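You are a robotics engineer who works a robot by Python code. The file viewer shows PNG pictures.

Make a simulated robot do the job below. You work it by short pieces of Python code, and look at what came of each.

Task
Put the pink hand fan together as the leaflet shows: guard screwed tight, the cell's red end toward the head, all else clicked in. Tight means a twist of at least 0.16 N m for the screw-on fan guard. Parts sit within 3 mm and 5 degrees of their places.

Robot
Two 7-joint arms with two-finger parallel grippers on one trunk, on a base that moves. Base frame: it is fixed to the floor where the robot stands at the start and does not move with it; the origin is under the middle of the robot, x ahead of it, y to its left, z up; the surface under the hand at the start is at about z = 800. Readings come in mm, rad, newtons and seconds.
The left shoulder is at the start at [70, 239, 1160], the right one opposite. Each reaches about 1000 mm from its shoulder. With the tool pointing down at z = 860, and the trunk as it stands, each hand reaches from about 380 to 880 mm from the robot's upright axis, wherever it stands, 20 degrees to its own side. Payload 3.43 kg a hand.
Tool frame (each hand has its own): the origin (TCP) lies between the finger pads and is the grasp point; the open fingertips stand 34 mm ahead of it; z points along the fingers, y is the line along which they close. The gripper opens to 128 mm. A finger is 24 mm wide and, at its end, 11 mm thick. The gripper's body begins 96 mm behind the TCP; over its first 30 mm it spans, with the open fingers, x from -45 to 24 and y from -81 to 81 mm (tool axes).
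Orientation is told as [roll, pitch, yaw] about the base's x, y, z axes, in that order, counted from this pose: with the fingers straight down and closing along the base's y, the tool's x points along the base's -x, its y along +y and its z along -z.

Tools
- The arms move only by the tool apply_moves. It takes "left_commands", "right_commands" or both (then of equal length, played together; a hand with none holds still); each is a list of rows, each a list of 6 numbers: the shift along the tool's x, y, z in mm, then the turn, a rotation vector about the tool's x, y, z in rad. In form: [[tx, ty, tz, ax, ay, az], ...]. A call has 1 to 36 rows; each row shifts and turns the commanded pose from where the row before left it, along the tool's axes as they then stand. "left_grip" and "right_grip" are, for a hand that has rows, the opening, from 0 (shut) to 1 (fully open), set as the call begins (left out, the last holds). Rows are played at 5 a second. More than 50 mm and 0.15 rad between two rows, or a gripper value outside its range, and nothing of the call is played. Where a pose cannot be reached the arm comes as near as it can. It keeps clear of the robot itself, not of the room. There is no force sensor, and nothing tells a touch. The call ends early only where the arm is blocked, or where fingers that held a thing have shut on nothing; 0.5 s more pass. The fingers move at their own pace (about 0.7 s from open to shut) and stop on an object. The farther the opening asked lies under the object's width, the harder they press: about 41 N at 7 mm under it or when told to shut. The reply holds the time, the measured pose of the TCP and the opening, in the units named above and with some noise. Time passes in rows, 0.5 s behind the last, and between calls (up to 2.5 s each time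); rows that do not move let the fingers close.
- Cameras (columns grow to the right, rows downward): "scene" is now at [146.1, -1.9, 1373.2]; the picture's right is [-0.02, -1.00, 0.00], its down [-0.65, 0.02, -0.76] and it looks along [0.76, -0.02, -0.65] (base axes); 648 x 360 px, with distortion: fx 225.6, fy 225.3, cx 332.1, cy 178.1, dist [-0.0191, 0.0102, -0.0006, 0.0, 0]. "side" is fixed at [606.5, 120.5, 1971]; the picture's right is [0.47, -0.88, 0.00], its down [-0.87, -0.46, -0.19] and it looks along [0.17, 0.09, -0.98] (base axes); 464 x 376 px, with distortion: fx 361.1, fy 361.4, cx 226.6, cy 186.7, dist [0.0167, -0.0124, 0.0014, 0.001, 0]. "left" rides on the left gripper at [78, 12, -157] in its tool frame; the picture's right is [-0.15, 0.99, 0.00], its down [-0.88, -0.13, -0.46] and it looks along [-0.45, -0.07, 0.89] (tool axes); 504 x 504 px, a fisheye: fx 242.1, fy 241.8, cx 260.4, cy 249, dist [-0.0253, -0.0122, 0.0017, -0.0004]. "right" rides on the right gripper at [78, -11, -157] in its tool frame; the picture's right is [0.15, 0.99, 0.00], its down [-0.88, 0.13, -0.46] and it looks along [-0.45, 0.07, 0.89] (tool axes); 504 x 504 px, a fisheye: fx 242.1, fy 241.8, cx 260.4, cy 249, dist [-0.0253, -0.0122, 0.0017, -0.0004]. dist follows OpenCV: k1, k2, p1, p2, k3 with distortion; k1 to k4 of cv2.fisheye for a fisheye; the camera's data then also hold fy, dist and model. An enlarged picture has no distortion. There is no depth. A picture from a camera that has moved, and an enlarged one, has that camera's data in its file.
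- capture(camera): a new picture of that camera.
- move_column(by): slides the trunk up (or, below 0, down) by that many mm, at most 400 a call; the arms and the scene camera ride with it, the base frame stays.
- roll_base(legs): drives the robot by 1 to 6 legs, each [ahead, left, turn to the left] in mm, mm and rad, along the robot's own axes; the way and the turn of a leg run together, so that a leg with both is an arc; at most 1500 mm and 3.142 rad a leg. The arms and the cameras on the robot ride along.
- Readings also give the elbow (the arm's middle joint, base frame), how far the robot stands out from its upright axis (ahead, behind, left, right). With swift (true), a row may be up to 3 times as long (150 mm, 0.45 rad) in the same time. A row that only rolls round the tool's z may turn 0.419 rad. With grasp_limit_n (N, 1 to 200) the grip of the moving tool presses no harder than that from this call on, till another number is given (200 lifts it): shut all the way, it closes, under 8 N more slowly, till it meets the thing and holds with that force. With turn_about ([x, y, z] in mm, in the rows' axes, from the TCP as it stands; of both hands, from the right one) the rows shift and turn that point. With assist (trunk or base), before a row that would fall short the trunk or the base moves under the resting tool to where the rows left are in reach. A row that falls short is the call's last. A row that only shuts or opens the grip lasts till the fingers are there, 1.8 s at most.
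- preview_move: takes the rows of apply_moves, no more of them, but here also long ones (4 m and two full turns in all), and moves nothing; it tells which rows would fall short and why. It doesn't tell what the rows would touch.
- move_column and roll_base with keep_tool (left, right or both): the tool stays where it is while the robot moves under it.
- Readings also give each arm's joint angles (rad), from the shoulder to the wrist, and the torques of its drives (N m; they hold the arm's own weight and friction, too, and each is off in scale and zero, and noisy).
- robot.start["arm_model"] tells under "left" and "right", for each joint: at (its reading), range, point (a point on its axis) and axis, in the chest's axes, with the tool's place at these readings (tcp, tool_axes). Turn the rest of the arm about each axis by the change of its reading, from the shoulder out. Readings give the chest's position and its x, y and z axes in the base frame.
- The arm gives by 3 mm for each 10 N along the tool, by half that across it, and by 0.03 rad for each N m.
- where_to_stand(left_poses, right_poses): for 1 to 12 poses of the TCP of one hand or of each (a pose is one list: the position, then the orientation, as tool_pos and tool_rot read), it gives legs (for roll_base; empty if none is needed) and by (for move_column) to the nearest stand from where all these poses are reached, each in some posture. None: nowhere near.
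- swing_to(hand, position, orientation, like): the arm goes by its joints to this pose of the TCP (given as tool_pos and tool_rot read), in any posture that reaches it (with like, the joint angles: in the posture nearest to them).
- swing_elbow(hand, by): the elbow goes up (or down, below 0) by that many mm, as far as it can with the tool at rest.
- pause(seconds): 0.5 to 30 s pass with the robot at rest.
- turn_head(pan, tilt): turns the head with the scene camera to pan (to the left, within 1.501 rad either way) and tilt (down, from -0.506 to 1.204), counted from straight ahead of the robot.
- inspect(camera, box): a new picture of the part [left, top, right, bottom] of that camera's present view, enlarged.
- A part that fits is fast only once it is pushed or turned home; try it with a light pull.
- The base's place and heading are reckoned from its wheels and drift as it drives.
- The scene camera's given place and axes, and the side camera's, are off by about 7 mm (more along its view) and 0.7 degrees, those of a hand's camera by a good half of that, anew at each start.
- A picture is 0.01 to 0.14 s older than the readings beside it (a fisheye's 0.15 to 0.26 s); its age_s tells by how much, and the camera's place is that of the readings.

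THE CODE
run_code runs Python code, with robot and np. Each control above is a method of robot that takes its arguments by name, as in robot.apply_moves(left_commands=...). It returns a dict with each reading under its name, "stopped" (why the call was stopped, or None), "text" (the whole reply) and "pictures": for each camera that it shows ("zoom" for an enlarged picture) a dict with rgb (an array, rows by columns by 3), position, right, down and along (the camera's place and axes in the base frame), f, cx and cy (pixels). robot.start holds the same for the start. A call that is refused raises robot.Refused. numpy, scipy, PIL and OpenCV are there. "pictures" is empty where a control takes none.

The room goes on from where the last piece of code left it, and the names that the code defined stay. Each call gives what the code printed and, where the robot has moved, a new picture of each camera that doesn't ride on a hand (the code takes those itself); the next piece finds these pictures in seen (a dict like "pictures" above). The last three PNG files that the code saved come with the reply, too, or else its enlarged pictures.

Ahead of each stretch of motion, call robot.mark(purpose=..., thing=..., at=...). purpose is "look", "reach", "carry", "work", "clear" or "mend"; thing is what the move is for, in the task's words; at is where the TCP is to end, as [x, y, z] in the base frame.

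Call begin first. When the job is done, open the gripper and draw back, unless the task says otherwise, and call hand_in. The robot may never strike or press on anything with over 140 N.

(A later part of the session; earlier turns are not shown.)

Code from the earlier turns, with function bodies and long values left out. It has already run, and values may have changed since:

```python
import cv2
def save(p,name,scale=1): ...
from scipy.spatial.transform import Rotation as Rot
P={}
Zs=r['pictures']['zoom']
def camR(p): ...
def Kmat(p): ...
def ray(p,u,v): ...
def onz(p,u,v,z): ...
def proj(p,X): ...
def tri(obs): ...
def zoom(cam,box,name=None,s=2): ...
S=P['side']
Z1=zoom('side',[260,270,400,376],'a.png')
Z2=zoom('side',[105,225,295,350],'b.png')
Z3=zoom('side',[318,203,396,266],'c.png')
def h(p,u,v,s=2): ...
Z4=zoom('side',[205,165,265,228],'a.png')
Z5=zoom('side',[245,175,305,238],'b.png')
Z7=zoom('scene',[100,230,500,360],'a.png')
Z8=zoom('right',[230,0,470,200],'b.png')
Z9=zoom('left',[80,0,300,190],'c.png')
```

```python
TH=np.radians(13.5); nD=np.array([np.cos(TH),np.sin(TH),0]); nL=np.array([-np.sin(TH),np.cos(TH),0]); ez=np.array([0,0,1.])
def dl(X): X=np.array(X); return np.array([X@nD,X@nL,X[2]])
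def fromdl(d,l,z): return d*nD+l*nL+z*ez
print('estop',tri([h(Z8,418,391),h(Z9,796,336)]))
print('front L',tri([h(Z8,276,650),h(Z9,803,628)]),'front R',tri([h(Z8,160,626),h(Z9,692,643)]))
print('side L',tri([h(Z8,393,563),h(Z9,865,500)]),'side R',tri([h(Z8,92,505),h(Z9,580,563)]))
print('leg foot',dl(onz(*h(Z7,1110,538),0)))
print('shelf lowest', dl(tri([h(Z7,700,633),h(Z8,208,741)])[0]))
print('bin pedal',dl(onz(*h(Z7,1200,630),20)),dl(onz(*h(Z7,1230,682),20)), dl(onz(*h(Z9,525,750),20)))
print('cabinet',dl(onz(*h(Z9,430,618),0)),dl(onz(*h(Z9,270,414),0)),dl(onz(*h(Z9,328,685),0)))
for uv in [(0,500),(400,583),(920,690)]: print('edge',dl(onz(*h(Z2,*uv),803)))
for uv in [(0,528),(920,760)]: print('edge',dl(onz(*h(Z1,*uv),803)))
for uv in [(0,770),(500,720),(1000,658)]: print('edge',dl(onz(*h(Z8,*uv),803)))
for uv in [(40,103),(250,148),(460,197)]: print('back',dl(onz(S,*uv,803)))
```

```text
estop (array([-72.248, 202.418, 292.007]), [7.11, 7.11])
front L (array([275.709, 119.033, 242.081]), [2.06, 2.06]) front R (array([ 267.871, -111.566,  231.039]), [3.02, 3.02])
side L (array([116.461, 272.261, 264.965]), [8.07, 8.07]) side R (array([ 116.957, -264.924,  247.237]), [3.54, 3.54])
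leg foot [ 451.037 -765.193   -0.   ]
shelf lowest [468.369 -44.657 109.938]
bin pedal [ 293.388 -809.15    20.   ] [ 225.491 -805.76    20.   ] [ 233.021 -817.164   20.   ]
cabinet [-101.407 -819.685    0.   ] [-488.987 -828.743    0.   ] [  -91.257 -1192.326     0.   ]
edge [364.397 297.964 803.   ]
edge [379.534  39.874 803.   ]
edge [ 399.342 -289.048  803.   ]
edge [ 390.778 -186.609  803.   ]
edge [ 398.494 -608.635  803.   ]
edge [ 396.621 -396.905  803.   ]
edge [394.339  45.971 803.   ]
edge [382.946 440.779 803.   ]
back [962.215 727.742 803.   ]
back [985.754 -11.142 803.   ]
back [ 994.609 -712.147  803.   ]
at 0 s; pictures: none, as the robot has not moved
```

```python
from scipy.optimize import least_squares
TH=np.radians(14.5); nD=np.array([np.cos(TH),np.sin(TH),0]); nL=np.array([-np.sin(TH),np.cos(TH),0])
AM=robot.start['arm_model']
R0=np.diag([-1.,1,-1])
def rpy2R(rpy): return Rot.from_euler('xyz',rpy).as_matrix()@R0
def R2rpy(R): return Rot.from_matrix(R@R0.T).as_euler('xyz')
def fk(hand,q,cp=np.zeros(3),cR=np.eye(3)):
    m=AM[hand]; R=np.eye(3); t=np.zeros(3); pts=[];axs=[]
    for i in range(7):
        p=np.array(m['point'][i]);a=np.array(m['axis'][i]);a=a/np.linalg.norm(a)
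        pts.append(R@p+t);axs.append(R@a)
        Ri=Rot.from_rotvec(a*(q[i]-m['at'][i])).as_matrix()
        t=R@(p-Ri@p)+t;R=R@Ri
    tcp=R@np.array(m['tcp'])+t; TR=R@np.array(m['tool_axes']).T
    return cR@tcp+cp,cR@TR,np.array(pts)@cR.T+cp,np.array(axs)@cR.T
# obstacles as point clouds
def seg(a,b,n): return np.linspace(a,b,n)
obs_arm=np.concatenate([seg(np.array([551,-84,1186.])+nD*a+nL*b,np.array([551,-84,860.])+nD*a+nL*b,25) for a in(-14,14) for b in(-16,5,28)])
obs_l1=np.concatenate([seg(np.array([589,-31,1072.])*(1-s)+s*np.array([439,-66,806.]),np.array([492,376,1076.])*(1-s)+s*np.array([340,338,806.]),30) for s in np.linspace(0,1,8)])
fl=onz(S,161,172,1072); print(dl(fl))
obs_l2=np.concatenate([seg(fl*(1-s)+s*np.array([579,341,803.]),fl*(1-s)+s*np.array([579,341,803.])+420*nL,20) for s in np.linspace(0,1,8)])
OBS=np.concatenate([obs_arm,obs_l1,obs_l2])
def dseg(Pn,a,b):
    ab=b-a;s=np.clip((Pn-a)@ab/(ab@ab),0,1);return np.linalg.norm(Pn-a-s[:,None]*ab,axis=1)
def elbow_at(sh,w,phi,side=1):
    L1,L2=429.7,338.2;v=w-sh;D=np.linalg.norm(v)
    if D>L1+L2-6: return None
    u=v/D;a=(L1**2-L2**2+D*D)/(2*D);r=np.sqrt(L1**2-a*a)
    out=np.cross(ez,u);out/=np.linalg.norm(out);up=np.cross(u,out)
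    return sh+a*u+r*(np.cos(phi)*out*side+np.sin(phi)*up)
def clr(sh,e,w): return min(dseg(OBS,sh,e).min()-65,dseg(OBS,e,w).min()-55,np.linalg.norm(OBS-e,axis=1).min()-80)
T=dict(rotor=[735,187,1090],cell=[851,193,1080],guard=[855,53,1080],cover=[750,58,1085],head=[843,-163,1100])
for k in T: print(k,dl(T[k]))
for lb in [-250,-300,-350,-400]:
  for hd in [0,-15,-30]:
    for zs in [1300,1350,1400,1450]:
        a=TH+np.radians(hd); b=fromdl(90,lb,0)
        sh=b+Rot.from_euler('z',a).apply([70,239,zs]); s=''
        for k,w in T.items():
            w=np.array(w,float); cs=[]
            for phi in (0,45,80):
                e=elbow_at(sh,w,np.radians(phi)); cs.append('  --' if e is None else '%4d'%clr(sh,e,w))
            s+=' |%s %d:'%(k,np.linalg.norm(w-sh))+''.join(cs)
        print(lb,hd,zs,s)
print(robot.preview_move(left_commands=[[0,0,-100,0,0,0]]))
```

```text
[ 785.634  177.363 1072.   ]
rotor [ 758.41    -2.986 1090.   ]
cell [ 872.217  -26.221 1080.   ]
guard [ 841.036 -162.763 1080.   ]
cover [ 740.633 -131.632 1085.   ]
head [ 775.337 -368.878 1100.   ]
-250 0 1300  |rotor 634:  21 100 116 |cell 745:  21  84 109 |guard 731:  22 101  75 |cover 630:  21  97 105 |head 739:  -5   4  19
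-250 0 1350  |rotor 652:  34 103 118 |cell 761:  44  76  89 |guard 748:  44  92  65 |cover 649:  38  99 107 |head 754: -30  -5   9
-250 0 1400  |rotor 673:  45 104 119 |cell 780:  --  --  -- |guard 767:  --  --  -- |cover 671:  48 100 107 |head 772:  --  --  --
-250 0 1450  |rotor 698:  56 104 117 |cell 802:  --  --  -- |guard 789:  --  --  -- |cover 696:  57  98 105 |head 793:  --  --  --
-250 -15 1300  |rotor 579:  23 114 128 |cell 688:  21 126 155 |guard 671:  29 149 121 |cover 571:  15 112 117 |head 677:  50  76  88
-250 -15 1350  |rotor 599:  36 117 128 |cell 706:  43 132 156 |guard 689:  48 157 132 |cover 592:  36 113 118 |head 693:  59  86 104
-250 -15 1400  |rotor 622:  48 118 128 |cell 727:  65 138 157 |guard 710:  68 157 137 |cover 616:  57 114 118 |head 713:  46  87 103
-250 -15 1450  |rotor 649:  59 119 128 |cell 750:  88 142 156 |guard 734:  89 139 123 |cover 643:  66 113 118 |head 735:  29  75  91
-250 -30 1300  |rotor 536:  20 115 128 |cell 643:  22 126 142 |guard 617:  40 138 119 |cover 520:  13 118 121 |head 616:  69  89 101
-250 -30 1350  |rotor 558:  35 116 128 |cell 661:  43 131 160 |guard 637:  55 155 140 |cover 542:  33 119 122 |head 634:  75 109 125
-250 -30 1400  |rotor 583:  47 118 128 |cell 683:  64 136 161 |guard 659:  73 171 158 |cover 568:  54 119 122 |head 655:  81 126 148
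-250 -30 1450  |rotor 611:  59 120 128 |cell 708:  87 142 161 |guard 685:  92 180 171 |cover 597:  70 119 122 |head 679:  86 139 156
-300 0 1300  |rotor 636:  18  96 115 |cell 746:  22  83 108 |guard 722:  21 105  73 |cover 623:  22  96 106 |head 716:   9  30  52
-300 0 1350  |rotor 655:  30  99 117 |cell 762:  --  --  -- |guard 739:  44  90  66 |cover 642:  34  98 108 |head 732:  -8  29  51
-300 0 1400  |rotor 676:  42 101 118 |cell 781:  --  --  -- |guard 759:  56  56  43 |cover 664:  44  99 108 |head 750: -23  20  38
-300 0 1450  |rotor 700:  53 101 116 |cell 803:  --  --  -- |guard 781:  --  --  -- |cover 689:  53  98 107 |head 771:  --  --  --
-300 -15 1300  |rotor 584:  18 109 128 |cell 691:  19 133 131 |guard 663:  24 129 107 |cover 565:  14 109 117 |head 654:  50  76  96
-300 -15 1350  |rotor 604:  31 112 128 |cell 709:  41 138 144 |guard 681:  44 139 123 |cover 586:  36 111 118 |head 671:  52  90 115
-300 -15 1400  |rotor 627:  43 114 128 |cell 729:  64 144 151 |guard 703:  65 145 131 |cover 610:  50 112 118 |head 691:  51 102 125
-300 -15 1450  |rotor 653:  55 115 128 |cell 752:  88 138 137 |guard 727:  88 135 125 |cover 637:  60 112 118 |head 714:  38  99 120
-300 -30 1300  |rotor 546:  16 114 128 |cell 649:  18 132 119 |guard 612:  29 116 104 |cover 517:   9 115 121 |head 594:  48  80 103
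-300 -30 1350  |rotor 567:  29 118 128 |cell 667:  40 137 141 |guard 632:  47 135 128 |cover 540:  30 117 122 |head 612:  59 105 129
-300 -30 1400  |rotor 591:  42 120 128 |cell 689:  63 142 161 |guard 655:  67 154 150 |cover 566:  51 117 122 |head 635:  69 126 154
-300 -30 1450  |rotor 619:  53 121 128 |cell 713:  86 147 163 |guard 681:  88 166 165 |cover 595:  61 117 122 |head 660:  79 143 170
-350 0 1300  |rotor 643:  15  91 113 |cell 750:  23  77  86 |guard 717:  21  92  70 |cover 619:  17  93 106 |head 696:  13  45  76
-350 0 1350  |rotor 661:  27  95 115 |cell 766:  --  --  -- |guard 734:  44  81  64 |cover 638:  29  96 108 |head 712:  -1  48  78
-350 0 1400  |rotor 682:  39  97 115 |cell 785:  --  --  -- |guard 754:  49  54  44 |cover 660:  40  97 108 |head 731: -13  47  73
-350 0 1450  |rotor 706:  50  97 114 |cell 807:  --  --  -- |guard 776:  --  --  -- |cover 686:  50  97 107 |head 753: -12  35  54
-350 -15 1300  |rotor 593:  15 103 126 |cell 697:  19 130 108 |guard 659:  20 108  95 |cover 563:  19 106 116 |head 634:  36  73 102
-350 -15 1350  |rotor 613:  27 107 127 |cell 715:  42 138 121 |guard 678:  41 121 113 |cover 584:  33 108 118 |head 652:  41  92 123
-350 -15 1400  |rotor 636:  39 109 128 |cell 735:  65 139 128 |guard 699:  64 130 125 |cover 608:  44 109 118 |head 672:  45 107 140
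-350 -15 1450  |rotor 661:  51 111 128 |cell 758:  89 119 110 |guard 723:  87 126 124 |cover 636:  54 109 118 |head 696:  39 114 138
-350 -30 1300  |rotor 559:  13 108 128 |cell 658:  17 112  98 |guard 612:  21  96  94 |cover 519:  14 111 114 |head 575:  27  75 105
-350 -30 1350  |rotor 580:  25 112 128 |cell 677:  39 130 122 |guard 631:  41 118 120 |cover 541:  31 113 121 |head 595:  42 102 132
-350 -30 1400  |rotor 604:  37 114 128 |cell 698:  62 147 142 |guard 654:  63 138 143 |cover 568:  43 114 122 |head 617:  56 126 157
-350 -30 1450  |rotor 631:  49 116 128 |cell 722:  86 153 153 |guard 680:  85 152 159 |cover 597:  53 115 122 |head 643:  68 145 178
-400 0 1300  |rotor 653:  13  86 110 |cell 757:  24  65  54 |guard 715:  23  73  61 |cover 619:  13  89 103 |head 679:   7  54  90
-400 0 1350  |rotor 671:  25  90 112 |cell 773:  --  --  -- |guard 732:  45  68  59 |cover 638:  25  92 106 |head 695:  -3  61  99
-400 0 1400  |rotor 692:  37  92 112 |cell 792:  --  --  -- |guard 752:  31  43  40 |cover 661:  36  94 106 |head 715: -12  62  97
-400 0 1450  |rotor 716:  49  93 110 |cell 813:  --  --  -- |guard 775:  --  --  -- |cover 686:  46  94 103 |head 737: -10  57  86
-400 -15 1300  |rotor 607:  13  97 123 |cell 707:  21 102  84 |guard 659:  18  89  86 |cover 566:  15 101 116 |head 618:  18  71 107
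-400 -15 1350  |rotor 626:  25 101 125 |cell 724:  43 109  98 |guard 678:  40 104 106 |cover 587:  27 104 117 |head 635:  28  93 129
-400 -15 1400  |rotor 648:  37 104 125 |cell 744:  66 109 102 |guard 699:  63 115 119 |cover 611:  38 105 117 |head 657:  35 111 148
-400 -15 1450  |rotor 673:  49 106 125 |cell 767:  --  --  -- |guard 723:  80 112 119 |cover 638:  48 106 117 |head 681:  33 122 151
-400 -30 1300  |rotor 577:  11 102 117 |cell 672:  18  88  82 |guard 615:  16  80  89 |cover 526:  12 106 108 |head 561:   7  74 108
-400 -30 1350  |rotor 597:  23 106 128 |cell 690:  41 107 105 |guard 634:  38 103 115 |cover 548:  25 109 121 |head 581:  26 102 135
-400 -30 1400  |rotor 620:  35 109 128 |cell 711:  63 122 124 |guard 657:  60 124 138 |cover 574:  36 110 121 |head 604:  42 127 162
-400 -30 1450  |rotor 647:  47 111 128 |cell 734:  87 129 130 |guard 683:  84 138 154 |cover 603:  47 111 121 |head 630:  56 147 184
{'stopped': None, 'text': 'every row is in reach', 'every row is in reach': '', 'pictures': {}}
at 0 s; pictures: scene, side
```

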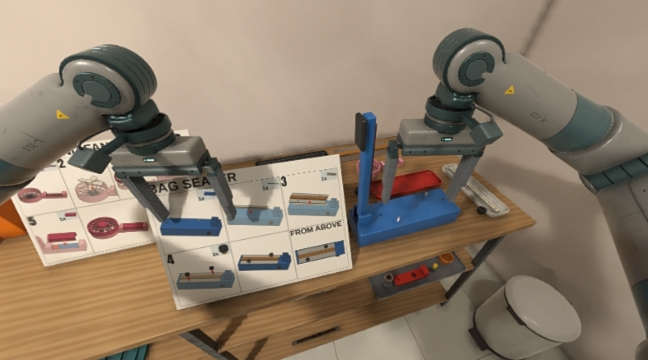

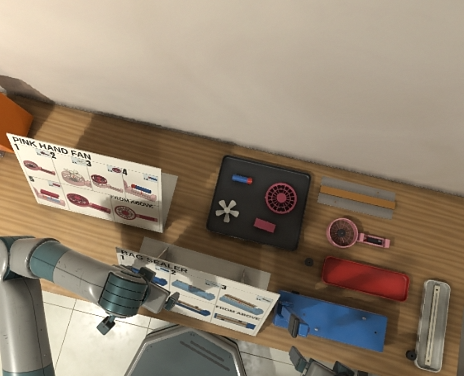

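```python
for uv in [(585,717),(850,620),(1120,520)]: print('low shelf edge',dl(onz(*h(Z7,*uv),105)))
print('leg foot',dl(onz(*h(Z7,1110,538),0)))
print('leg top',dl(tri([h(Z7,384,688),h(Z8,345,713)])[0]))
for uv in [(0,748),(335,711)]: print('low shelf edge',dl(onz(*h(Z8,*uv),105)),dl(onz(*h(Z8,*uv),400)))
for lb in [-250,-300,-350,-400]:
  for hd in [-5,-10,-15]:
    for zs in [1280,1320,1360]:
        db=410-(299*np.cos(np.radians(hd))+120*abs(np.sin(np.radians(hd))))
        a=TH+np.radians(hd); b=fromdl(db,lb,0)
        sh=b+Rot.from_euler('z',a).apply([70,239,zs]); s=''
        shr=b+Rot.from_euler('z',a).apply([70,-239,zs])
        for k,w in T.items():
            if k in('guard','cover'): continue
            w=np.array(w,float); cs=[]
            for phi in (0,30,60):
                e=elbow_at(sh,w,np.radians(phi)); cs.append('  --' if e is None else '%4d'%clr(sh,e,w))
            s+=' |%s %d:'%(k,np.linalg.norm(w-sh))+''.join(cs)
        for t in (20,30,45):
            w=fromdl(779,-497-270*np.sin(np.radians(t)),815+270*np.cos(np.radians(t))); s+=' R%d:%d'%(t,np.linalg.norm(w-shr))
        print(int(db),lb,hd,zs,s)
```

```text
low shelf edge [418.091 121.434 105.   ]
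low shelf edge [ 424.493 -271.472  105.   ]
low shelf edge [ 433.806 -749.824  105.   ]
leg foot [ 437.613 -772.948   -0.   ]
leg top [484.706 340.4    85.403]
low shelf edge [ 428.792 -557.006  105.   ] [ 404.37  -490.554  400.   ]
low shelf edge [432.64  244.293 105.   ] [407.19   96.552 400.   ]
101 -250 -5 1280  |rotor 597:  17  88 117 |cell 708:  12  85 139 |head 703:  31  49  57 R20:669 R30:683 R45:712
101 -250 -5 1320  |rotor 611:  28  93 119 |cell 721:  29  94 141 |head 715:  35  46  59 R20:683 R30:698 R45:728
101 -250 -5 1360  |rotor 627:  38  96 121 |cell 735:  47 100 140 |head 728:  20  39  57 R20:699 R30:714 R45:746
94 -250 -10 1280  |rotor 585:  17  91 120 |cell 696:  12  92 139 |head 688:  37  60  68 R20:696 R30:709 R45:736
94 -250 -10 1320  |rotor 599:  28  95 122 |cell 708:  29 102 141 |head 700:  50  63  77 R20:709 R30:723 R45:752
94 -250 -10 1360  |rotor 616:  39  99 123 |cell 723:  47 110 144 |head 713:  40  60  79 R20:724 R30:739 R45:770
90 -250 -15 1280  |rotor 572:  17  94 122 |cell 682:  13 100 140 |head 671:  45  67  76 R20:720 R30:733 R45:759
90 -250 -15 1320  |rotor 586:  28  98 124 |cell 695:  30 110 142 |head 683:  56  73  87 R20:733 R30:746 R45:775
90 -250 -15 1360  |rotor 603:  39 101 125 |cell 710:  47 118 144 |head 697:  58  78  97 R20:748 R30:762 R45:792
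101 -300 -5 1280  |rotor 600:  13  82 114 |cell 710:  11  83 137 |head 680:  32  50  67 R20:664 R30:675 R45:700
101 -300 -5 1320  |rotor 614:  24  87 117 |cell 722:  29  92 140 |head 692:  40  56  78 R20:678 R30:690 R45:717
101 -300 -5 1360  |rotor 630:  34  91 118 |cell 736:  47  99 138 |head 705:  31  57  84 R20:694 R30:706 R45:735
94 -300 -10 1280  |rotor 589:  13  84 116 |cell 698:  11  89 144 |head 665:  37  56  73 R20:691 R30:701 R45:725
94 -300 -10 1320  |rotor 603:  24  89 119 |cell 710:  28  99 146 |head 677:  47  64  87 R20:704 R30:715 R45:741
94 -300 -10 1360  |rotor 620:  34  93 121 |cell 725:  47 107 149 |head 691:  45  71  97 R20:719 R30:731 R45:759
90 -300 -15 1280  |rotor 577:  13  87 119 |cell 685:  10  96 144 |head 648:  44  61  77 R20:716 R30:725 R45:749
90 -300 -15 1320  |rotor 591:  24  91 121 |cell 698:  28 107 147 |head 660:  52  70  93 R20:728 R30:739 R45:764
90 -300 -15 1360  |rotor 608:  34  95 123 |cell 712:  46 115 149 |head 675:  52  79 106 R20:743 R30:755 R45:781
101 -350 -5 1280  |rotor 608:  10  76 110 |cell 714:  12  79 120 |head 659:  31  46  71 R20:663 R30:670 R45:691
101 -350 -5 1320  |rotor 621:  21  81 113 |cell 726:  30  88 125 |head 671:  32  56  86 R20:676 R30:685 R45:708
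101 -350 -5 1360  |rotor 637:  30  86 115 |cell 741:  48  95 125 |head 685:  31  64  99 R20:692 R30:702 R45:727
94 -350 -10 1280  |rotor 597:  10  78 113 |cell 703:  11  85 120 |head 645:  35  50  75 R20:690 R30:697 R45:717
94 -350 -10 1320  |rotor 611:  21  83 115 |cell 716:  29  95 127 |head 657:  36  61  91 R20:703 R30:711 R45:733
94 -350 -10 1360  |rotor 627:  30  87 117 |cell 730:  47 103 131 |head 671:  37  71 106 R20:718 R30:727 R45:751
90 -350 -15 1280  |rotor 586:  10  80 115 |cell 691:  10  92 118 |head 628:  35  51  78 R20:715 R30:721 R45:741
90 -350 -15 1320  |rotor 601:  20  85 117 |cell 704:  28 102 127 |head 641:  39  65  96 R20:727 R30:735 R45:757
90 -350 -15 1360  |rotor 617:  30  89 119 |cell 718:  46 110 135 |head 655:  42  77 113 R20:742 R30:751 R45:774
101 -400 -5 1280  |rotor 619:   8  70 106 |cell 722:  13  74  91 |head 642:  18  40  76 R20:665 R30:669 R45:686
101 -400 -5 1320  |rotor 632:  18  75 109 |cell 734:  31  83  95 |head 654:  20  53  92 R20:679 R30:684 R45:703
101 -400 -5 1360  |rotor 648:  28  80 111 |cell 748:  49  88  94 |head 669:  22  64 107 R20:694 R30:701 R45:722
94 -400 -10 1280  |rotor 610:   8  72 108 |cell 712:  13  80  92 |head 628:  18  42  79 R20:692 R30:696 R45:712
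94 -400 -10 1320  |rotor 623:  18  77 111 |cell 724:  30  89  99 |head 640:  21  57  96 R20:705 R30:710 R45:729
94 -400 -10 1360  |rotor 639:  27  81 113 |cell 738:  48  96 102 |head 655:  26  69 113 R20:720 R30:727 R45:747
90 -400 -15 1280  |rotor 600:   8  73 110 |cell 701:  12  86  91 |head 611:  16  42  81 R20:717 R30:721 R45:737
90 -400 -15 1320  |rotor 614:  17  78 113 |cell 713:  29  96 101 |head 624:  22  60 100 R20:730 R30:735 R45:752
90 -400 -15 1360  |rotor 630:  27  83 115 |cell 728:  47 104 108 |head 639:  29  74 118 R20:745 R30:750 R45:770
at 0 s; pictures: none, as the robot has not moved
```

```python
LOG=[]
def upd(r):
    global RD
    if 'left_tool_pos' in r: RD=r; LOG.append({k:v for k,v in r.items() if k not in('pictures',)})
    return r
def pose(hand,r=None):
    r=r or RD; return np.array(r[hand+'_tool_pos'],float),rpy2R(r[hand+'_tool_rot'])
def armclr(hand,r=None):
    r=r or RD
    _,_,pts,_=fk(hand,r[hand+'_joint angles'],np.array(r['chest position']),np.array(r['chest axes']).T)
    sh,e,w=pts[1],pts[3],pts[5]
    u=(w-sh)/np.linalg.norm(w-sh);out=np.cross(ez,u);out/=np.linalg.norm(out);up=np.cross(u,out)
    phi=np.degrees(np.arctan2((e-sh)@up,(e-sh)@out*(1 if hand=='left' else -1)))
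    return round(clr(sh,e,w)),round(phi)
def rep(r=None,hands=('left','right')):
    r=r or RD
    print('t',r['t'],'stopped',r['stopped'],'base',r['robot x, y, heading'],'chest',r['chest position'])
    for hd in hands:
        print(hd,'pos',r[hd+'_tool_pos'],'dl',dl(r[hd+'_tool_pos']).round(1),'rot',r[hd+'_tool_rot'],'w',r[hd+'_grip_width'],'clr,phi',armclr(hd,r))
        print('   q',r[hd+'_joint angles'],'tau',r[hd+'_joint torques'])
upd(robot.start); rep()
robot.mark(purpose='reach',thing='fan rotor',at=[735,187,850])
r=upd(robot.move_column(by=175)); rep(); print(r['text'])
```

```text
t 0.0 stopped None base [-2.0, -1.2, 0.002] chest [4.2, 0.4, 1160.3]
left pos [456.6, 255.1, 1040.4] dl [ 505.9  132.7 1040.4] rot [-0.001, 0.001, 0.0] w 127.9 clr,phi (99, -22)
   q [1.407, 0.859, -0.967, 2.243, -1.349, 2.009, -1.742] tau [26.78, 2.15, 11.21, -1.89, 0.03, 0.04, -0.01]
right pos [481.1, -203.3, 1050.2] dl [ 414.9 -317.3 1050.2] rot [-0.001, 0.003, 0.0] w 127.9 clr,phi (103, -21)
   q [1.466, 0.717, -1.031, 2.152, -1.37, 2.005, -1.682] tau [21.83, 0.86, 6.43, -3.03, 0.02, -0.05, 0.12]
t 2.5 stopped None base [-2.0, -1.2, 0.002] chest [4.3, 0.2, 1334.3]
left pos [456.9, 254.9, 1214.3] dl [ 506.2  132.4 1214.3] rot [-0.001, 0.001, 0.0] w 127.9 clr,phi (228, -23)
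   q [1.401, 0.857, -0.963, 2.243, -1.351, 2.011, -1.74] tau [27.16, 1.8, 11.43, -2.3, 0.12, 0.13, -0.07]
right pos [480.8, -202.7, 1224.4] dl [ 414.7 -316.6 1224.4] rot [-0.001, 0.003, 0.0] w 127.9 clr,phi (246, -21)
   q [1.466, 0.717, -1.031, 2.155, -1.368, 2.005, -1.681] tau [21.99, 0.31, 6.92, -3.08, 0.07, -0.02, 0.08]
t: 2.5
left_tool_pos: [456.9, 254.9, 1214.3]
left_tool_rot: [-0.001, 0.001, 0.0]
left_grip_width: 127.9
left_joint angles: [1.401, 0.857, -0.963, 2.243, -1.351, 2.011, -1.74]
left_joint torques: [27.16, 1.8, 11.43, -2.3, 0.12, 0.13, -0.07]
left_elbow: [367.1, 546.2, 1301.6]
right_tool_pos: [480.8, -202.7, 1224.4]
right_tool_rot: [-0.001, 0.003, 0.0]
right_grip_width: 127.9
right_joint angles: [1.466, 0.717, -1.031, 2.155, -1.368, 2.005, -1.681]
right_joint torques: [21.99, 0.31, 6.92, -3.08, 0.07, -0.02, 0.08]
right_elbow: [409.7, -499.2, 1313.9]
trunk travel left (down, up): [-815.0, 125.0]
robot x, y, heading: [-2.0, -1.2, 0.002]
stands out: [526.0, 299.0, 628.0, 582.0]
chest position: [4.3, 0.2, 1334.3]
chest axes: [[1.0, 0.0, -0.0034], [0.0, 1.0, -0.0001], [0.0034, 0.0001, 1.0]]
head pan, tilt: [-0.024, 0.707]
at 2 s; pictures: scene, side
```

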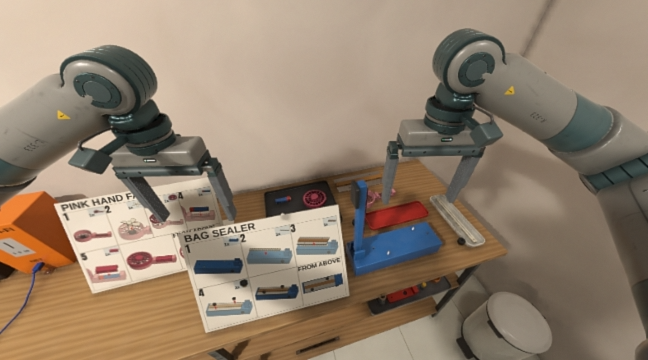

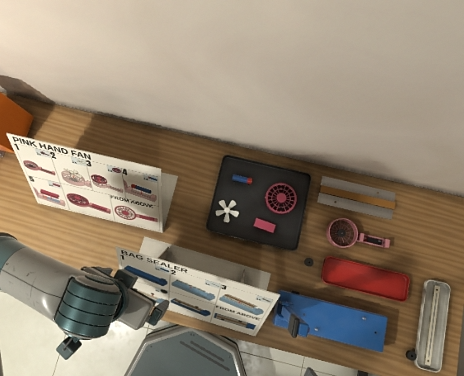

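```python
b=fromdl(90,-300,0)-np.array([-2,-1.2,0]); th=0.0785-0.002
v=Rot.from_euler('z',-0.002-th/2).apply(b); print(v)
r=upd(robot.roll_base(legs=[[float(v[0]),float(v[1]),th]],keep_tool='left')); rep(); print(r['left_elbow'],r['right_elbow'])
```

```text
[ 153.382 -273.103    0.   ]
t 9.4 stopped None base [164.0, -269.2, 0.074] chest [167.1, -263.3, 1334.2]
left pos [455.9, 257.1, 1214.7] dl [ 505.8  134.8 1214.7] rot [-0.002, 0.005, 0.006] w 127.9 clr,phi (287, -10)
   q [1.187, 1.702, -0.836, 2.292, -1.293, 1.801, -2.571] tau [7.45, 9.78, 11.73, -3.38, 0.1, 0.06, 0.01]
right pos [659.7, -429.3, 1225.8] dl [ 531.2 -580.8 1225.8] rot [-0.002, 0.003, 0.076] w 127.9 clr,phi (387, -21)
   q [1.466, 0.717, -1.033, 2.149, -1.372, 2.005, -1.686] tau [21.2, 0.49, 6.63, -2.7, 0.07, -0.12, 0.29]
[158.9, 401.6, 1366.8] [613.1, -733.8, 1316.1]
at 9 s; pictures: scene, side
```

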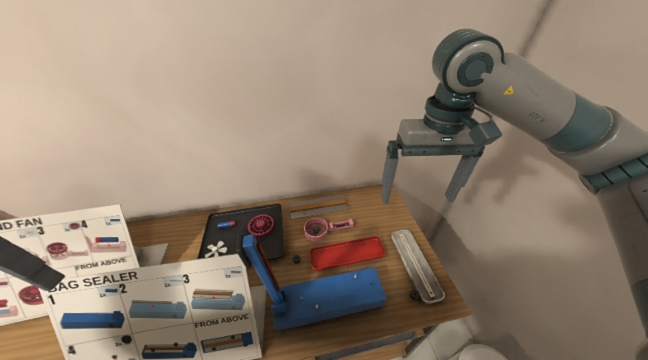

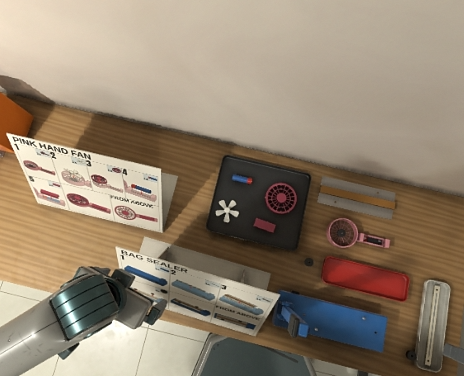

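```python
A1=zoom('scene',[298,208,362,245],'a.png'); A2=zoom('scene',[195,205,290,270],'b.png'); A3=zoom('scene',[225,225,305,335],'c.png')
print({k:v for k,v in A1.items() if k!='rgb'}); print({k:v for k,v in seen['side'].items() if k!='rgb'})
```

```text
{'position': array([ 308.5, -255.1, 1548.8]), 'right': array([ 0.052, -0.999,  0.001]), 'down': array([-0.651, -0.035, -0.758]), 'along': array([ 0.757,  0.039, -0.652]), 'f': 2176.6, 'cx': 344.3, 'cy': -289.1, 'age_s': 0.103}
{'position': array([ 606.5,  120.5, 1971. ]), 'right': array([ 0.468, -0.884,  0.   ]), 'down': array([-0.867, -0.46 , -0.191]), 'along': array([ 0.169,  0.089, -0.982]), 'f': 361.1, 'cx': 226.6, 'cy': 186.7, 'fy': 361.4, 'dist': array([ 0.017, -0.012,  0.001,  0.001,  0.   ]), 'model': 'radial', 'age_s': 0.1}
at 9 s; pictures: a.png, b.png, c.png
```

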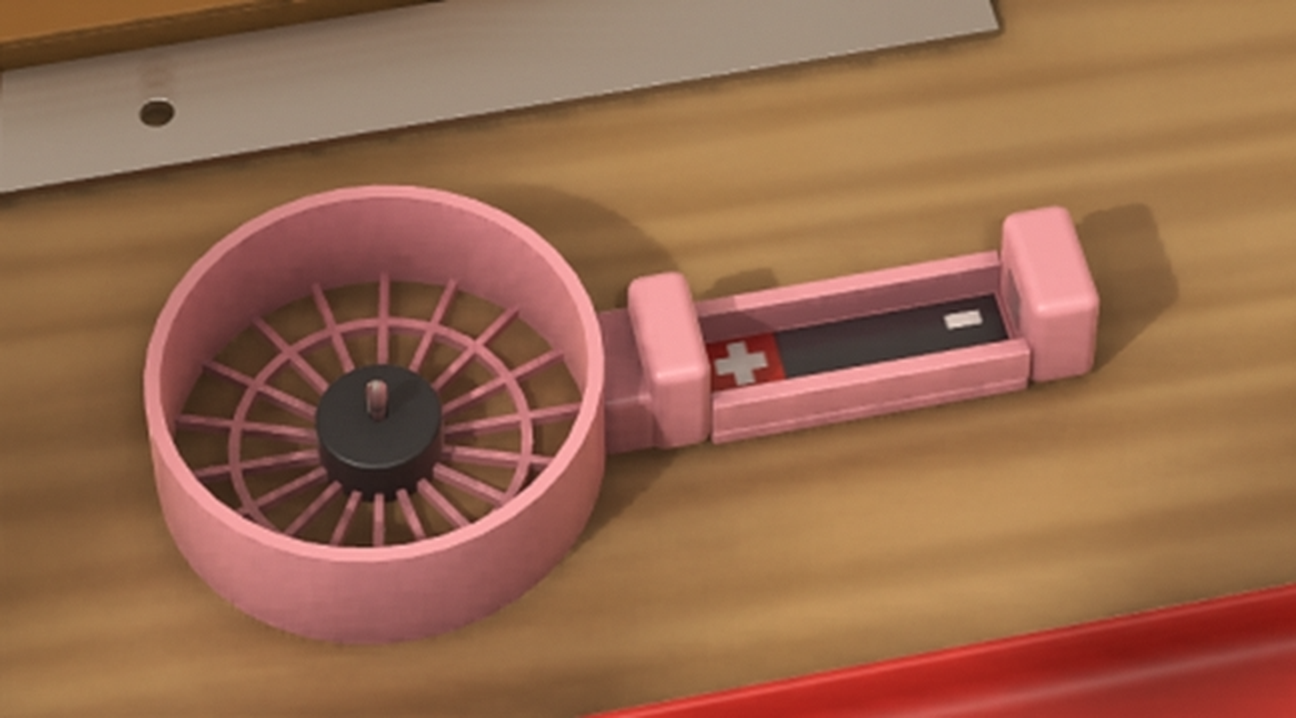

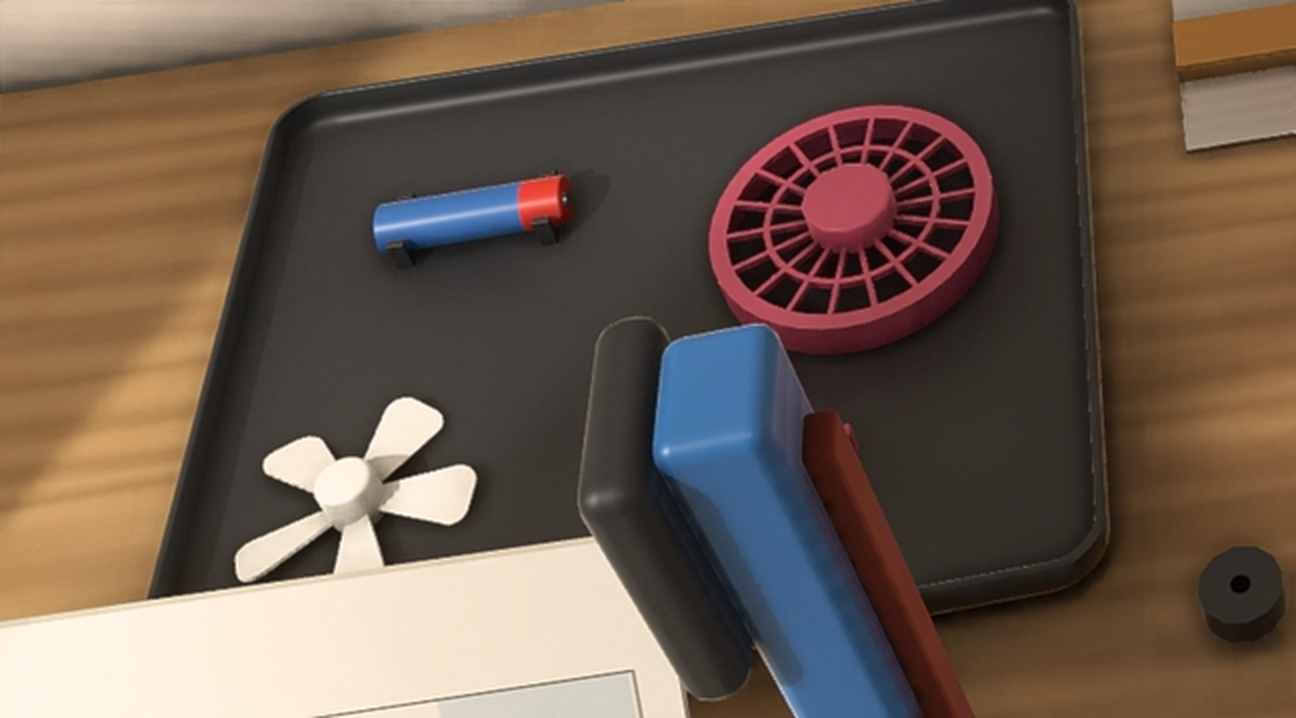

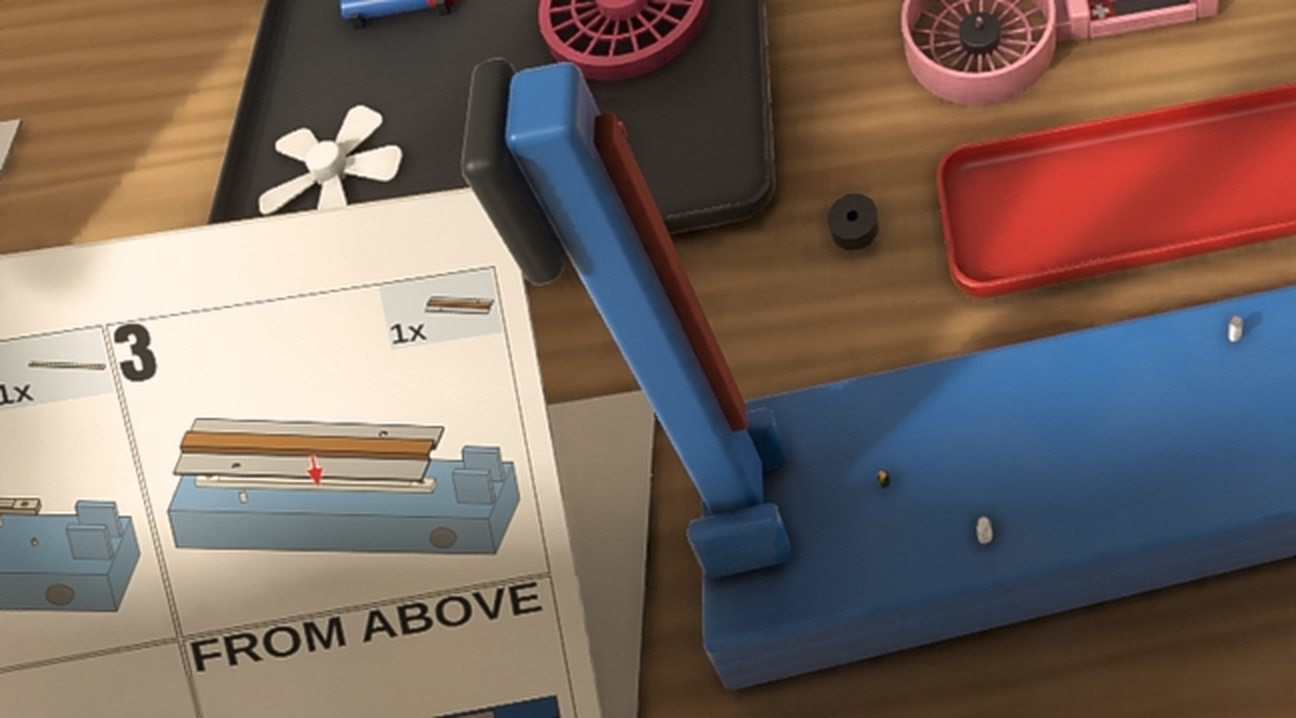

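```python
pts=dict(shaft=[h(A1,376,386),h(Z3,292,359)],motor=[h(A1,378,415),h(Z3,282,360)],ringtop=[h(A1,375,372),h(Z3,301,359)],grill=[h(A1,380,436),h(Z3,271,362)],
 endblk=[h(A1,1049,255),h(Z3,821,484)],blk1=[h(A1,668,324),h(Z3,521,414)],minus=[h(A1,962,320),h(Z3,730,457)],plus=[h(A1,741,362),h(Z3,555,420)],
 hub=[h(A2,342,482),h(Z4,370,541)],knob=[h(A2,846,199),h(Z5,544,270)],cellnub=[h(A2,565,199),h(Z4,667,197)],armtop=[h(A2,717,392),h(Z1,285,428)],ltr=[h(Zs,304,256),h(Z2,852,414)])
for k,o in pts.items():
    X,e=tri(o); print(k,X.round(1),dl(X).round(1),e)
def dist(p,a,b,z): return np.linalg.norm(onz(*h(p,*a),z)-onz(*h(p,*b),z))
print('ring OD',dist(A1,(144,378),(605,372),845),'hub',dist(Z4,(336,541),(404,541),825),'guard',dist(Z5,(353,279),(724,279),825),'knob',dist(Z5,(487,270),(601,270),835))
print('cell',dist(Z4,(436,146),(665,196),820),dist(Z4,(620,155),(607,216),820),'cover',dist(Z5,(238,518),(474,600),830),dist(Z5,(238,518),(207,609),830))
print('blk w',dist(Z3,(829,431),(812,537),835),'blk l',dist(Z3,(792,480),(849,490),835),'bay',dist(A1,(712,400),(1028,345),820),'wall outer',dist(Z3,(660,402),(641,498),820),'inner',dist(Z3,(658,412),(643,486),820))
def ik(hand,X,R,phi,q0=None,r=None):
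    r=r or RD; cp=np.array(r['chest position']);cR=np.array(r['chest axes']).T
    q0=np.array(r[hand+'_joint angles'] if q0 is None else q0)
    sh=fk(hand,q0,cp,cR)[2][1]; w=X-236*R[:,2]; e=elbow_at(sh,w,np.radians(phi),1 if hand=='left' else -1)
    def f(q):
        t,TR,p,_=fk(hand,q,cp,cR); return np.r_[t-X,200*Rot.from_matrix(TR@R.T).as_rotvec(),0.1*(p[3]-e)]
    s=least_squares(f,q0); return s.x,round(clr(sh,e,w))
def Ryaw(deg): return Rot.from_euler('z',TH+np.radians(deg)).as_matrix()@R0
for k,w in T.items():
    for phi in (0,30,60):
        print(k,phi,*ik('left',np.array(w,float)-236*ez,Ryaw(0),phi))
for t in (30,40):
    R=Rot.from_rotvec(nD*np.radians(t)).as_matrix()@Ryaw(90); print(dl(R[:,2]),dl(R[:,0]))
    for phi in (-20,0,30): print('R',t,phi,*ik('right',fromdl(779,-500,815)-34*R[:,2],R,phi))
```

```text
shaft [ 843.1 -164.9  829.7] [ 775.  -370.7  829.7] [0.09, 0.09]
motor [ 843.6 -165.   819.7] [ 775.4 -370.9  819.7] [0.31, 0.31]
ringtop [ 842.8 -165.3  835.1] [ 774.6 -371.   835.1] [0.49, 0.49]
grill [ 843.4 -164.7  812.5] [ 775.3 -370.7  812.5] [0.08, 0.08]
endblk [ 877.3 -299.2  836.2] [ 774.5 -509.3  836.2] [1.17, 1.17]
blk1 [ 857.2 -222.6  835. ] [ 774.2 -430.2  835. ] [0.37, 0.37]
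minus [ 877.6 -282.8  813.9] [ 778.8 -493.5  813.9] [0.59, 0.59]
plus [ 864.5 -237.4  814. ] [ 777.6 -446.3  814. ] [0.22, 0.22]
hub [735.6 189.7 826.7] [759.7  -0.6 826.7] [2.77, 2.77]
knob [851.5  54.7 835.4] [ 838.1 -160.3  835.4] [2.11, 2.11]
cellnub [856.1 162.9 822.8] [869.6 -56.7 822.8] [2.56, 2.56]
armtop [ 548.4  -85.6 1179.6] [ 509.5 -220.1 1179.6] [2.54, 2.54]
ltr [ 588.8  -30.7 1067.5] [ 562.3 -177.2 1067.5] [1.93, 1.93]
ring OD 91.04441279523347 hub 17.984138794922153 guard 98.60196047988013 knob 30.04575972588559
cell 63.24890868292763 17.226226970161605 cover 64.88236338194014 25.23666996278039
blk w 28.061027233702298 blk l 14.824297226007937 bay 66.6135653827036 wall outer 26.017338615483734 inner 20.081821609834645
rotor 0 [ 1.023  0.908 -1.378  1.483 -1.886  1.302 -2.38 ] 28
rotor 30 [ 1.5    0.844 -2.171  1.483 -1.563  0.917 -2.314] 91
rotor 60 [ 1.757  0.6   -2.766  1.483 -1.107  0.538 -2.45 ] 120
cell 0 [ 1.156  0.623 -1.465  0.902 -1.753  1.256 -2.675] 36
cell 30 [ 1.394  0.582 -2.085  0.902 -1.287  1.004 -2.689] 101
cell 60 [ 1.554  0.439 -2.648  0.902 -0.718  0.791 -2.863] 147
guard 0 [ 1.188  0.5   -1.556  1.068 -1.79   1.263 -2.366] 37
guard 30 [ 1.439  0.436 -2.14   1.068 -1.356  0.97  -2.366] 118
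guard 60 [ 1.606  0.263 -2.667  1.067 -0.795  0.71  -2.553] 128
cover 0 [ 1.115  0.727 -1.534  1.548 -1.912  1.302 -2.104] 32
cover 30 [ 1.511  0.632 -2.2    1.548 -1.614  0.907 -2.019] 96
cover 60 [-1.401  2.761  0.413  1.548 -1.199  0.509 -2.119] 113
head 0 [ 1.257  0.2   -1.675  1.11  -1.78   1.29  -2.009] 45
head 30 [ 1.486  0.116 -2.177  1.11  -1.352  0.986 -2.011] 65
head 60 [ 1.647 -0.065 -2.646  1.11  -0.797  0.718 -2.203] 89
[-0.     0.5   -0.866] [-0.    -0.866 -0.5  ]
R 30 -20 [ 1.04   0.312 -1.219  0.844 -1.532  1.232 -4.541] 380
R 30 0 [ 1.17   0.333 -1.587  0.844 -1.207  1.077 -4.576] 384
R 30 30 [ 1.359  0.279 -2.133  0.844 -0.643  0.887 -4.747] 376
[-0.     0.643 -0.766] [-0.    -0.766 -0.643]
R 40 -20 [ 1.025  0.3   -1.197  0.693 -1.323  1.242 -4.754] 377
R 40 0 [ 1.132  0.319 -1.563  0.692 -0.977  1.122 -4.812] 380
R 40 30 [ 1.289  0.278 -2.109  0.692 -0.406  0.996 -4.986] 374
at 9 s; pictures: none, as the robot has not moved
```

```python
def snap(cam,box=None,name=None,s=2):
    p=zoom(cam,box,name,s) if box is not None else robot.capture(camera=cam)['pictures'][cam]
    if box is None and name: save(p,name,s)
    p=dict(p); p['cam']=cam; p['rd']={k:v for k,v in RD.items() if k not in('pictures','text')}
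    return p
def mont(ps,name,s=1.5):
    a=np.concatenate([p['rgb'] if isinstance(p,dict) else p for p in ps],1); save(a,name,s)
FL=[snap('left',[150,205,220,275]),snap('left',[315,180,385,250])]
FR=[snap('right',[140,190,210,260]),snap('right',[310,215,380,285])]
mont(FL,'a.png');mont(FR,'b.png')
r=robot.capture(camera='left'); print(r.keys(), r['text'])
for i in range(3): print(robot.capture(camera='left')['pictures']['left']['position'])
```

```text
dict_keys(['stopped', 'text', 'taken', 'pictures']) taken
[ 379.   269.2 1373. ]
[ 379.   269.2 1373. ]
[ 379.   269.2 1373. ]
at 9 s; pictures: a.png, b.png
```

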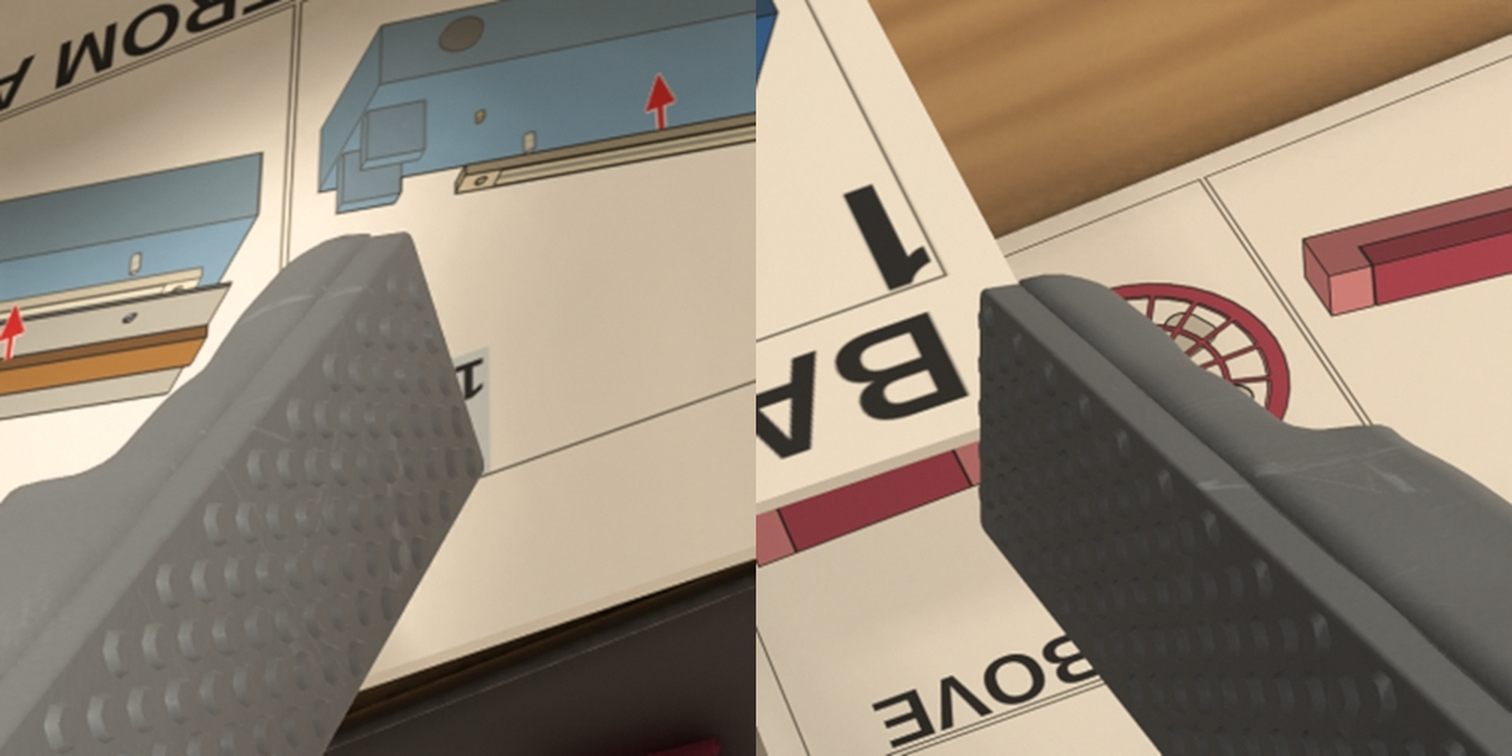

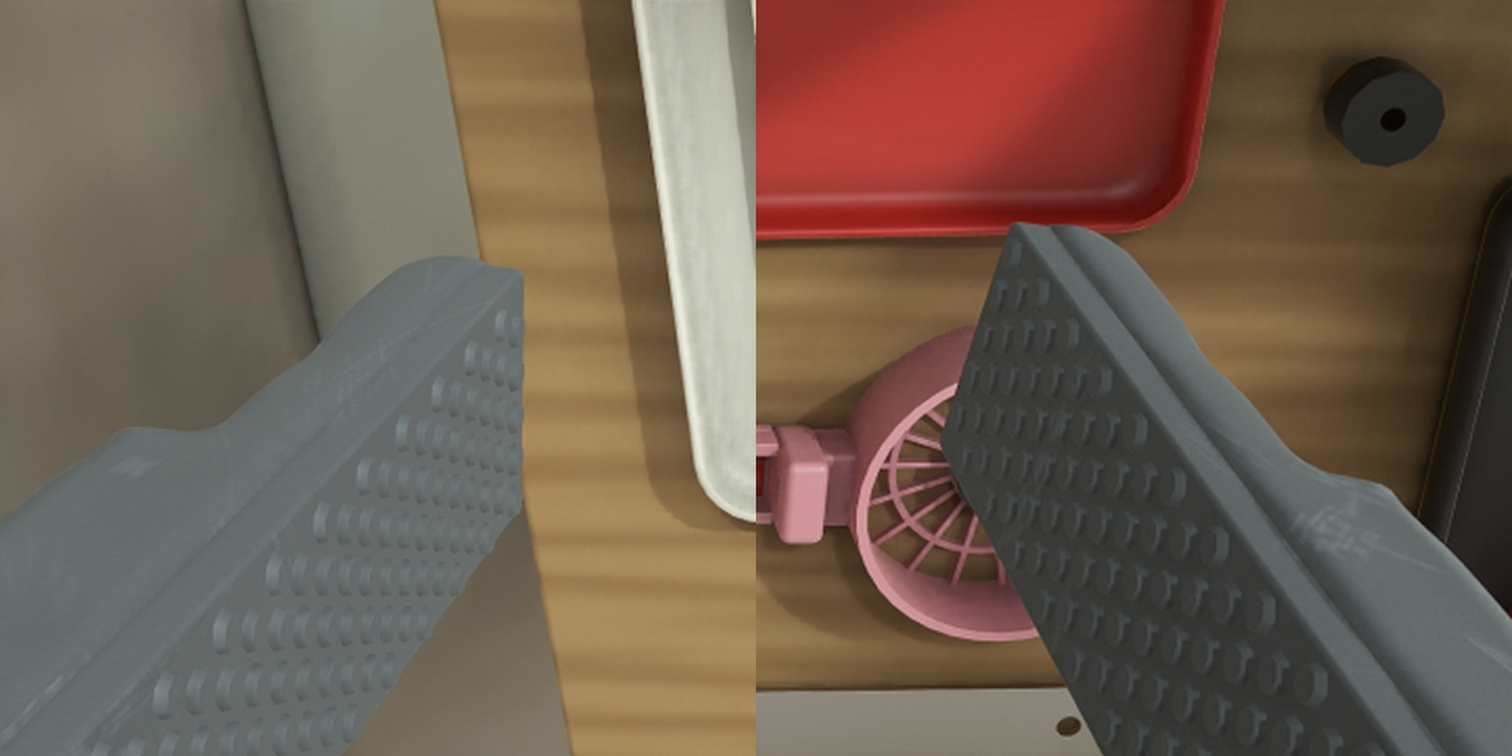

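```python
CAMN={}
for c in ('left','right'):
    for p,rd in ((P[c],robot.start),((FL if c=='left' else FR)[0],RD)):
        X,R=pose(c,rd); print(c,R.T@(p['position']-X),(R.T@camR(p)).T.round(4).tolist())
        CAMN[c]=(R.T@(p['position']-X),Rot.from_matrix(R.T@camR(p)).as_matrix())
def hm(ps,u,v,s=1.5):
    x=(u+.5)/s-.5;i=int(x//ps[0]['rgb'].shape[1]);return (ps[i],x-i*ps[0]['rgb'].shape[1],(v+.5)/s-.5)
def tool_on(o,z=34):
    p=o[0];X,R=pose(p['cam'],p['rd']);c,d=ray(*o);c=R.T@(c-X);d=R.T@d;return c+d*(z-c[2])/d[2]
FOBS={'left':[(hm(FL,411,231),1,-1),(hm(FL,486,469),-1,-1),(hm(FL,981,289),1,1),(hm(FL,980,525),-1,1)],
'right':[(hm(FR,524,271),1,-1),(hm(FR,524,506),-1,-1),(hm(FR,1013,222),1,1),(hm(FR,940,450),-1,1)]}
for c in FOBS:
    for o,sx,sy in FOBS[c]: print(c,sx,sy,tool_on(o))
print({k:v for k,v in FL[0].items() if k not in('rgb','rd')})
```

```text
left [  79.157   10.743 -157.332] [[-0.1461, 0.9892, -0.0], [-0.8814, -0.1302, -0.4543], [-0.4493, -0.0663, 0.8909]]
left [  77.617   12.245 -157.939] [[-0.1476, 0.989, 0.0002], [-0.8801, -0.1314, -0.4564], [-0.4514, -0.0676, 0.8897]]
right [  77.675  -10.958 -158.157] [[0.1456, 0.9894, -0.0015], [-0.8798, 0.1288, -0.4574], [-0.4523, 0.0679, 0.8893]]
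right [  77.624  -12.59  -156.243] [[0.1469, 0.9891, -0.0003], [-0.88, 0.1306, -0.4567], [-0.4517, 0.0675, 0.8896]]
left 1 -1 [ 13.999 -63.533  34.   ]
left -1 -1 [-10.276 -63.532  34.   ]
left 1 1 [14.844 69.44  34.   ]
left -1 1 [-9.095 69.45  34.   ]
right 1 -1 [  7.375 -65.737  34.   ]
right -1 -1 [-16.362 -65.67   34.   ]
right 1 1 [ 5.893 65.874 34.   ]
right -1 1 [-18.662  65.923  34.   ]
{'position': array([ 379. ,  269.2, 1373. ]), 'right': array([ 0.142,  0.99 , -0.003]), 'down': array([ 0.883, -0.125,  0.452]), 'along': array([ 0.447, -0.067, -0.892]), 'f': 1518.8, 'cx': 760.1, 'cy': 314.8, 'age_s': 0.182, 'cam': 'left'}
at 9 s; pictures: none, as the robot has not moved
```

```python
from scipy.interpolate import CubicSpline, PchipInterpolator
def path(X0,Rs,way,rv):
    pts=np.array([X0]+[np.array(w,float) for w in way]); s=np.r_[0,np.cumsum(np.linalg.norm(np.diff(pts,axis=0),axis=1)+1e-6)]
    f=PchipInterpolator(s/s[-1],pts); rf=rv if callable(rv) else (lambda u:Rot.from_rotvec(np.array(rv)*u).as_matrix()@Rs)
    return lambda u:(f(u),rf(u))
def rows_of(f,n,ease=True):
    t=np.linspace(0,1,n+1); us=(0.35*t+0.65*(3*t**2-2*t**3)) if ease else t; rows=[]
    for a,b in zip(us[:-1],us[1:]):
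        Xa,Ra=f(a);Xb,Rb=f(b); rows.append([float(x) for x in np.r_[Ra.T@(Xb-Xa),Rot.from_matrix(Ra.T@Rb).as_rotvec()]])
    return rows
def plan(fs,v=40,w=0.14,nmin=2):
    for n in range(nmin,37):
        rs={k:rows_of(f,n) for k,f in fs.items()}
        if all(np.linalg.norm(np.array(r)[:,:3],axis=1).max()<=v and np.linalg.norm(np.array(r)[:,3:],axis=1).max()<=w for r in rs.values()): return rs
    raise Exception('too long')
def to(hand,way,R=None,spin=0):
    X0,Rs=pose(hand)
    if R is None: return path(X0,Rs,way,[0,0,0])
    Rz=lambda u:Rot.from_euler('z',np.radians(spin)*u).as_matrix()
    rv=Rot.from_matrix(R@(Rz(1)@Rs).T).as_rotvec()
    return path(X0,Rs,way,lambda u:Rot.from_rotvec(rv*u).as_matrix()@Rz(u)@Rs)
def play(rs,grips={},show=True,**kw):
    a={k+'_commands':r for k,r in rs.items()}; a.update({k+'_grip':g/128 for k,g in grips.items()})
    r=upd(robot.apply_moves(**a,**kw))
    if show or r['stopped']: rep(hands=list(rs))
    if r['stopped']: print(r['text'])
    return r
def prev(rs): 
    t=robot.preview_move(**{k+'_commands':r for k,r in rs.items()})['text']; print(t); return 'every row is in reach' in t
c=onz(*h(Z4,370,545),812)
for uv in [(362,690),(232,580),(295,432),(456,435),(500,603)]:
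    v=dl(onz(*h(Z4,*uv),812)-c); print(np.degrees(np.arctan2(v[1],v[0])),np.linalg.norm(v))
RR=Rot.from_rotvec(nD*np.radians(45)).as_matrix()@Ryaw(-90)
tipR=fromdl(774.5,-511,819)
rs=plan({'left':to('left',[fromdl(670,45,1175),fromdl(760,-1,1020)],Ryaw(0)),'right':to('right',[tipR-(34+100)*RR[:,2]],RR,spin=-80)})
print(len(rs['left'])); prev(rs)
prev(plan({'right':to('right',[tipR-134*RR[:,2],tipR-34*RR[:,2]],RR,spin=-80)}))
```

```text
-169.7323457100179 38.82061801580445
117.73546309992437 38.031035428310965
46.82703536945524 36.597814877920335
-24.439936612136364 37.666832257209016
-100.75147461606387 38.00535173555667
16
every row is in reach
every row is in reach
at 9 s; pictures: scene, side
```

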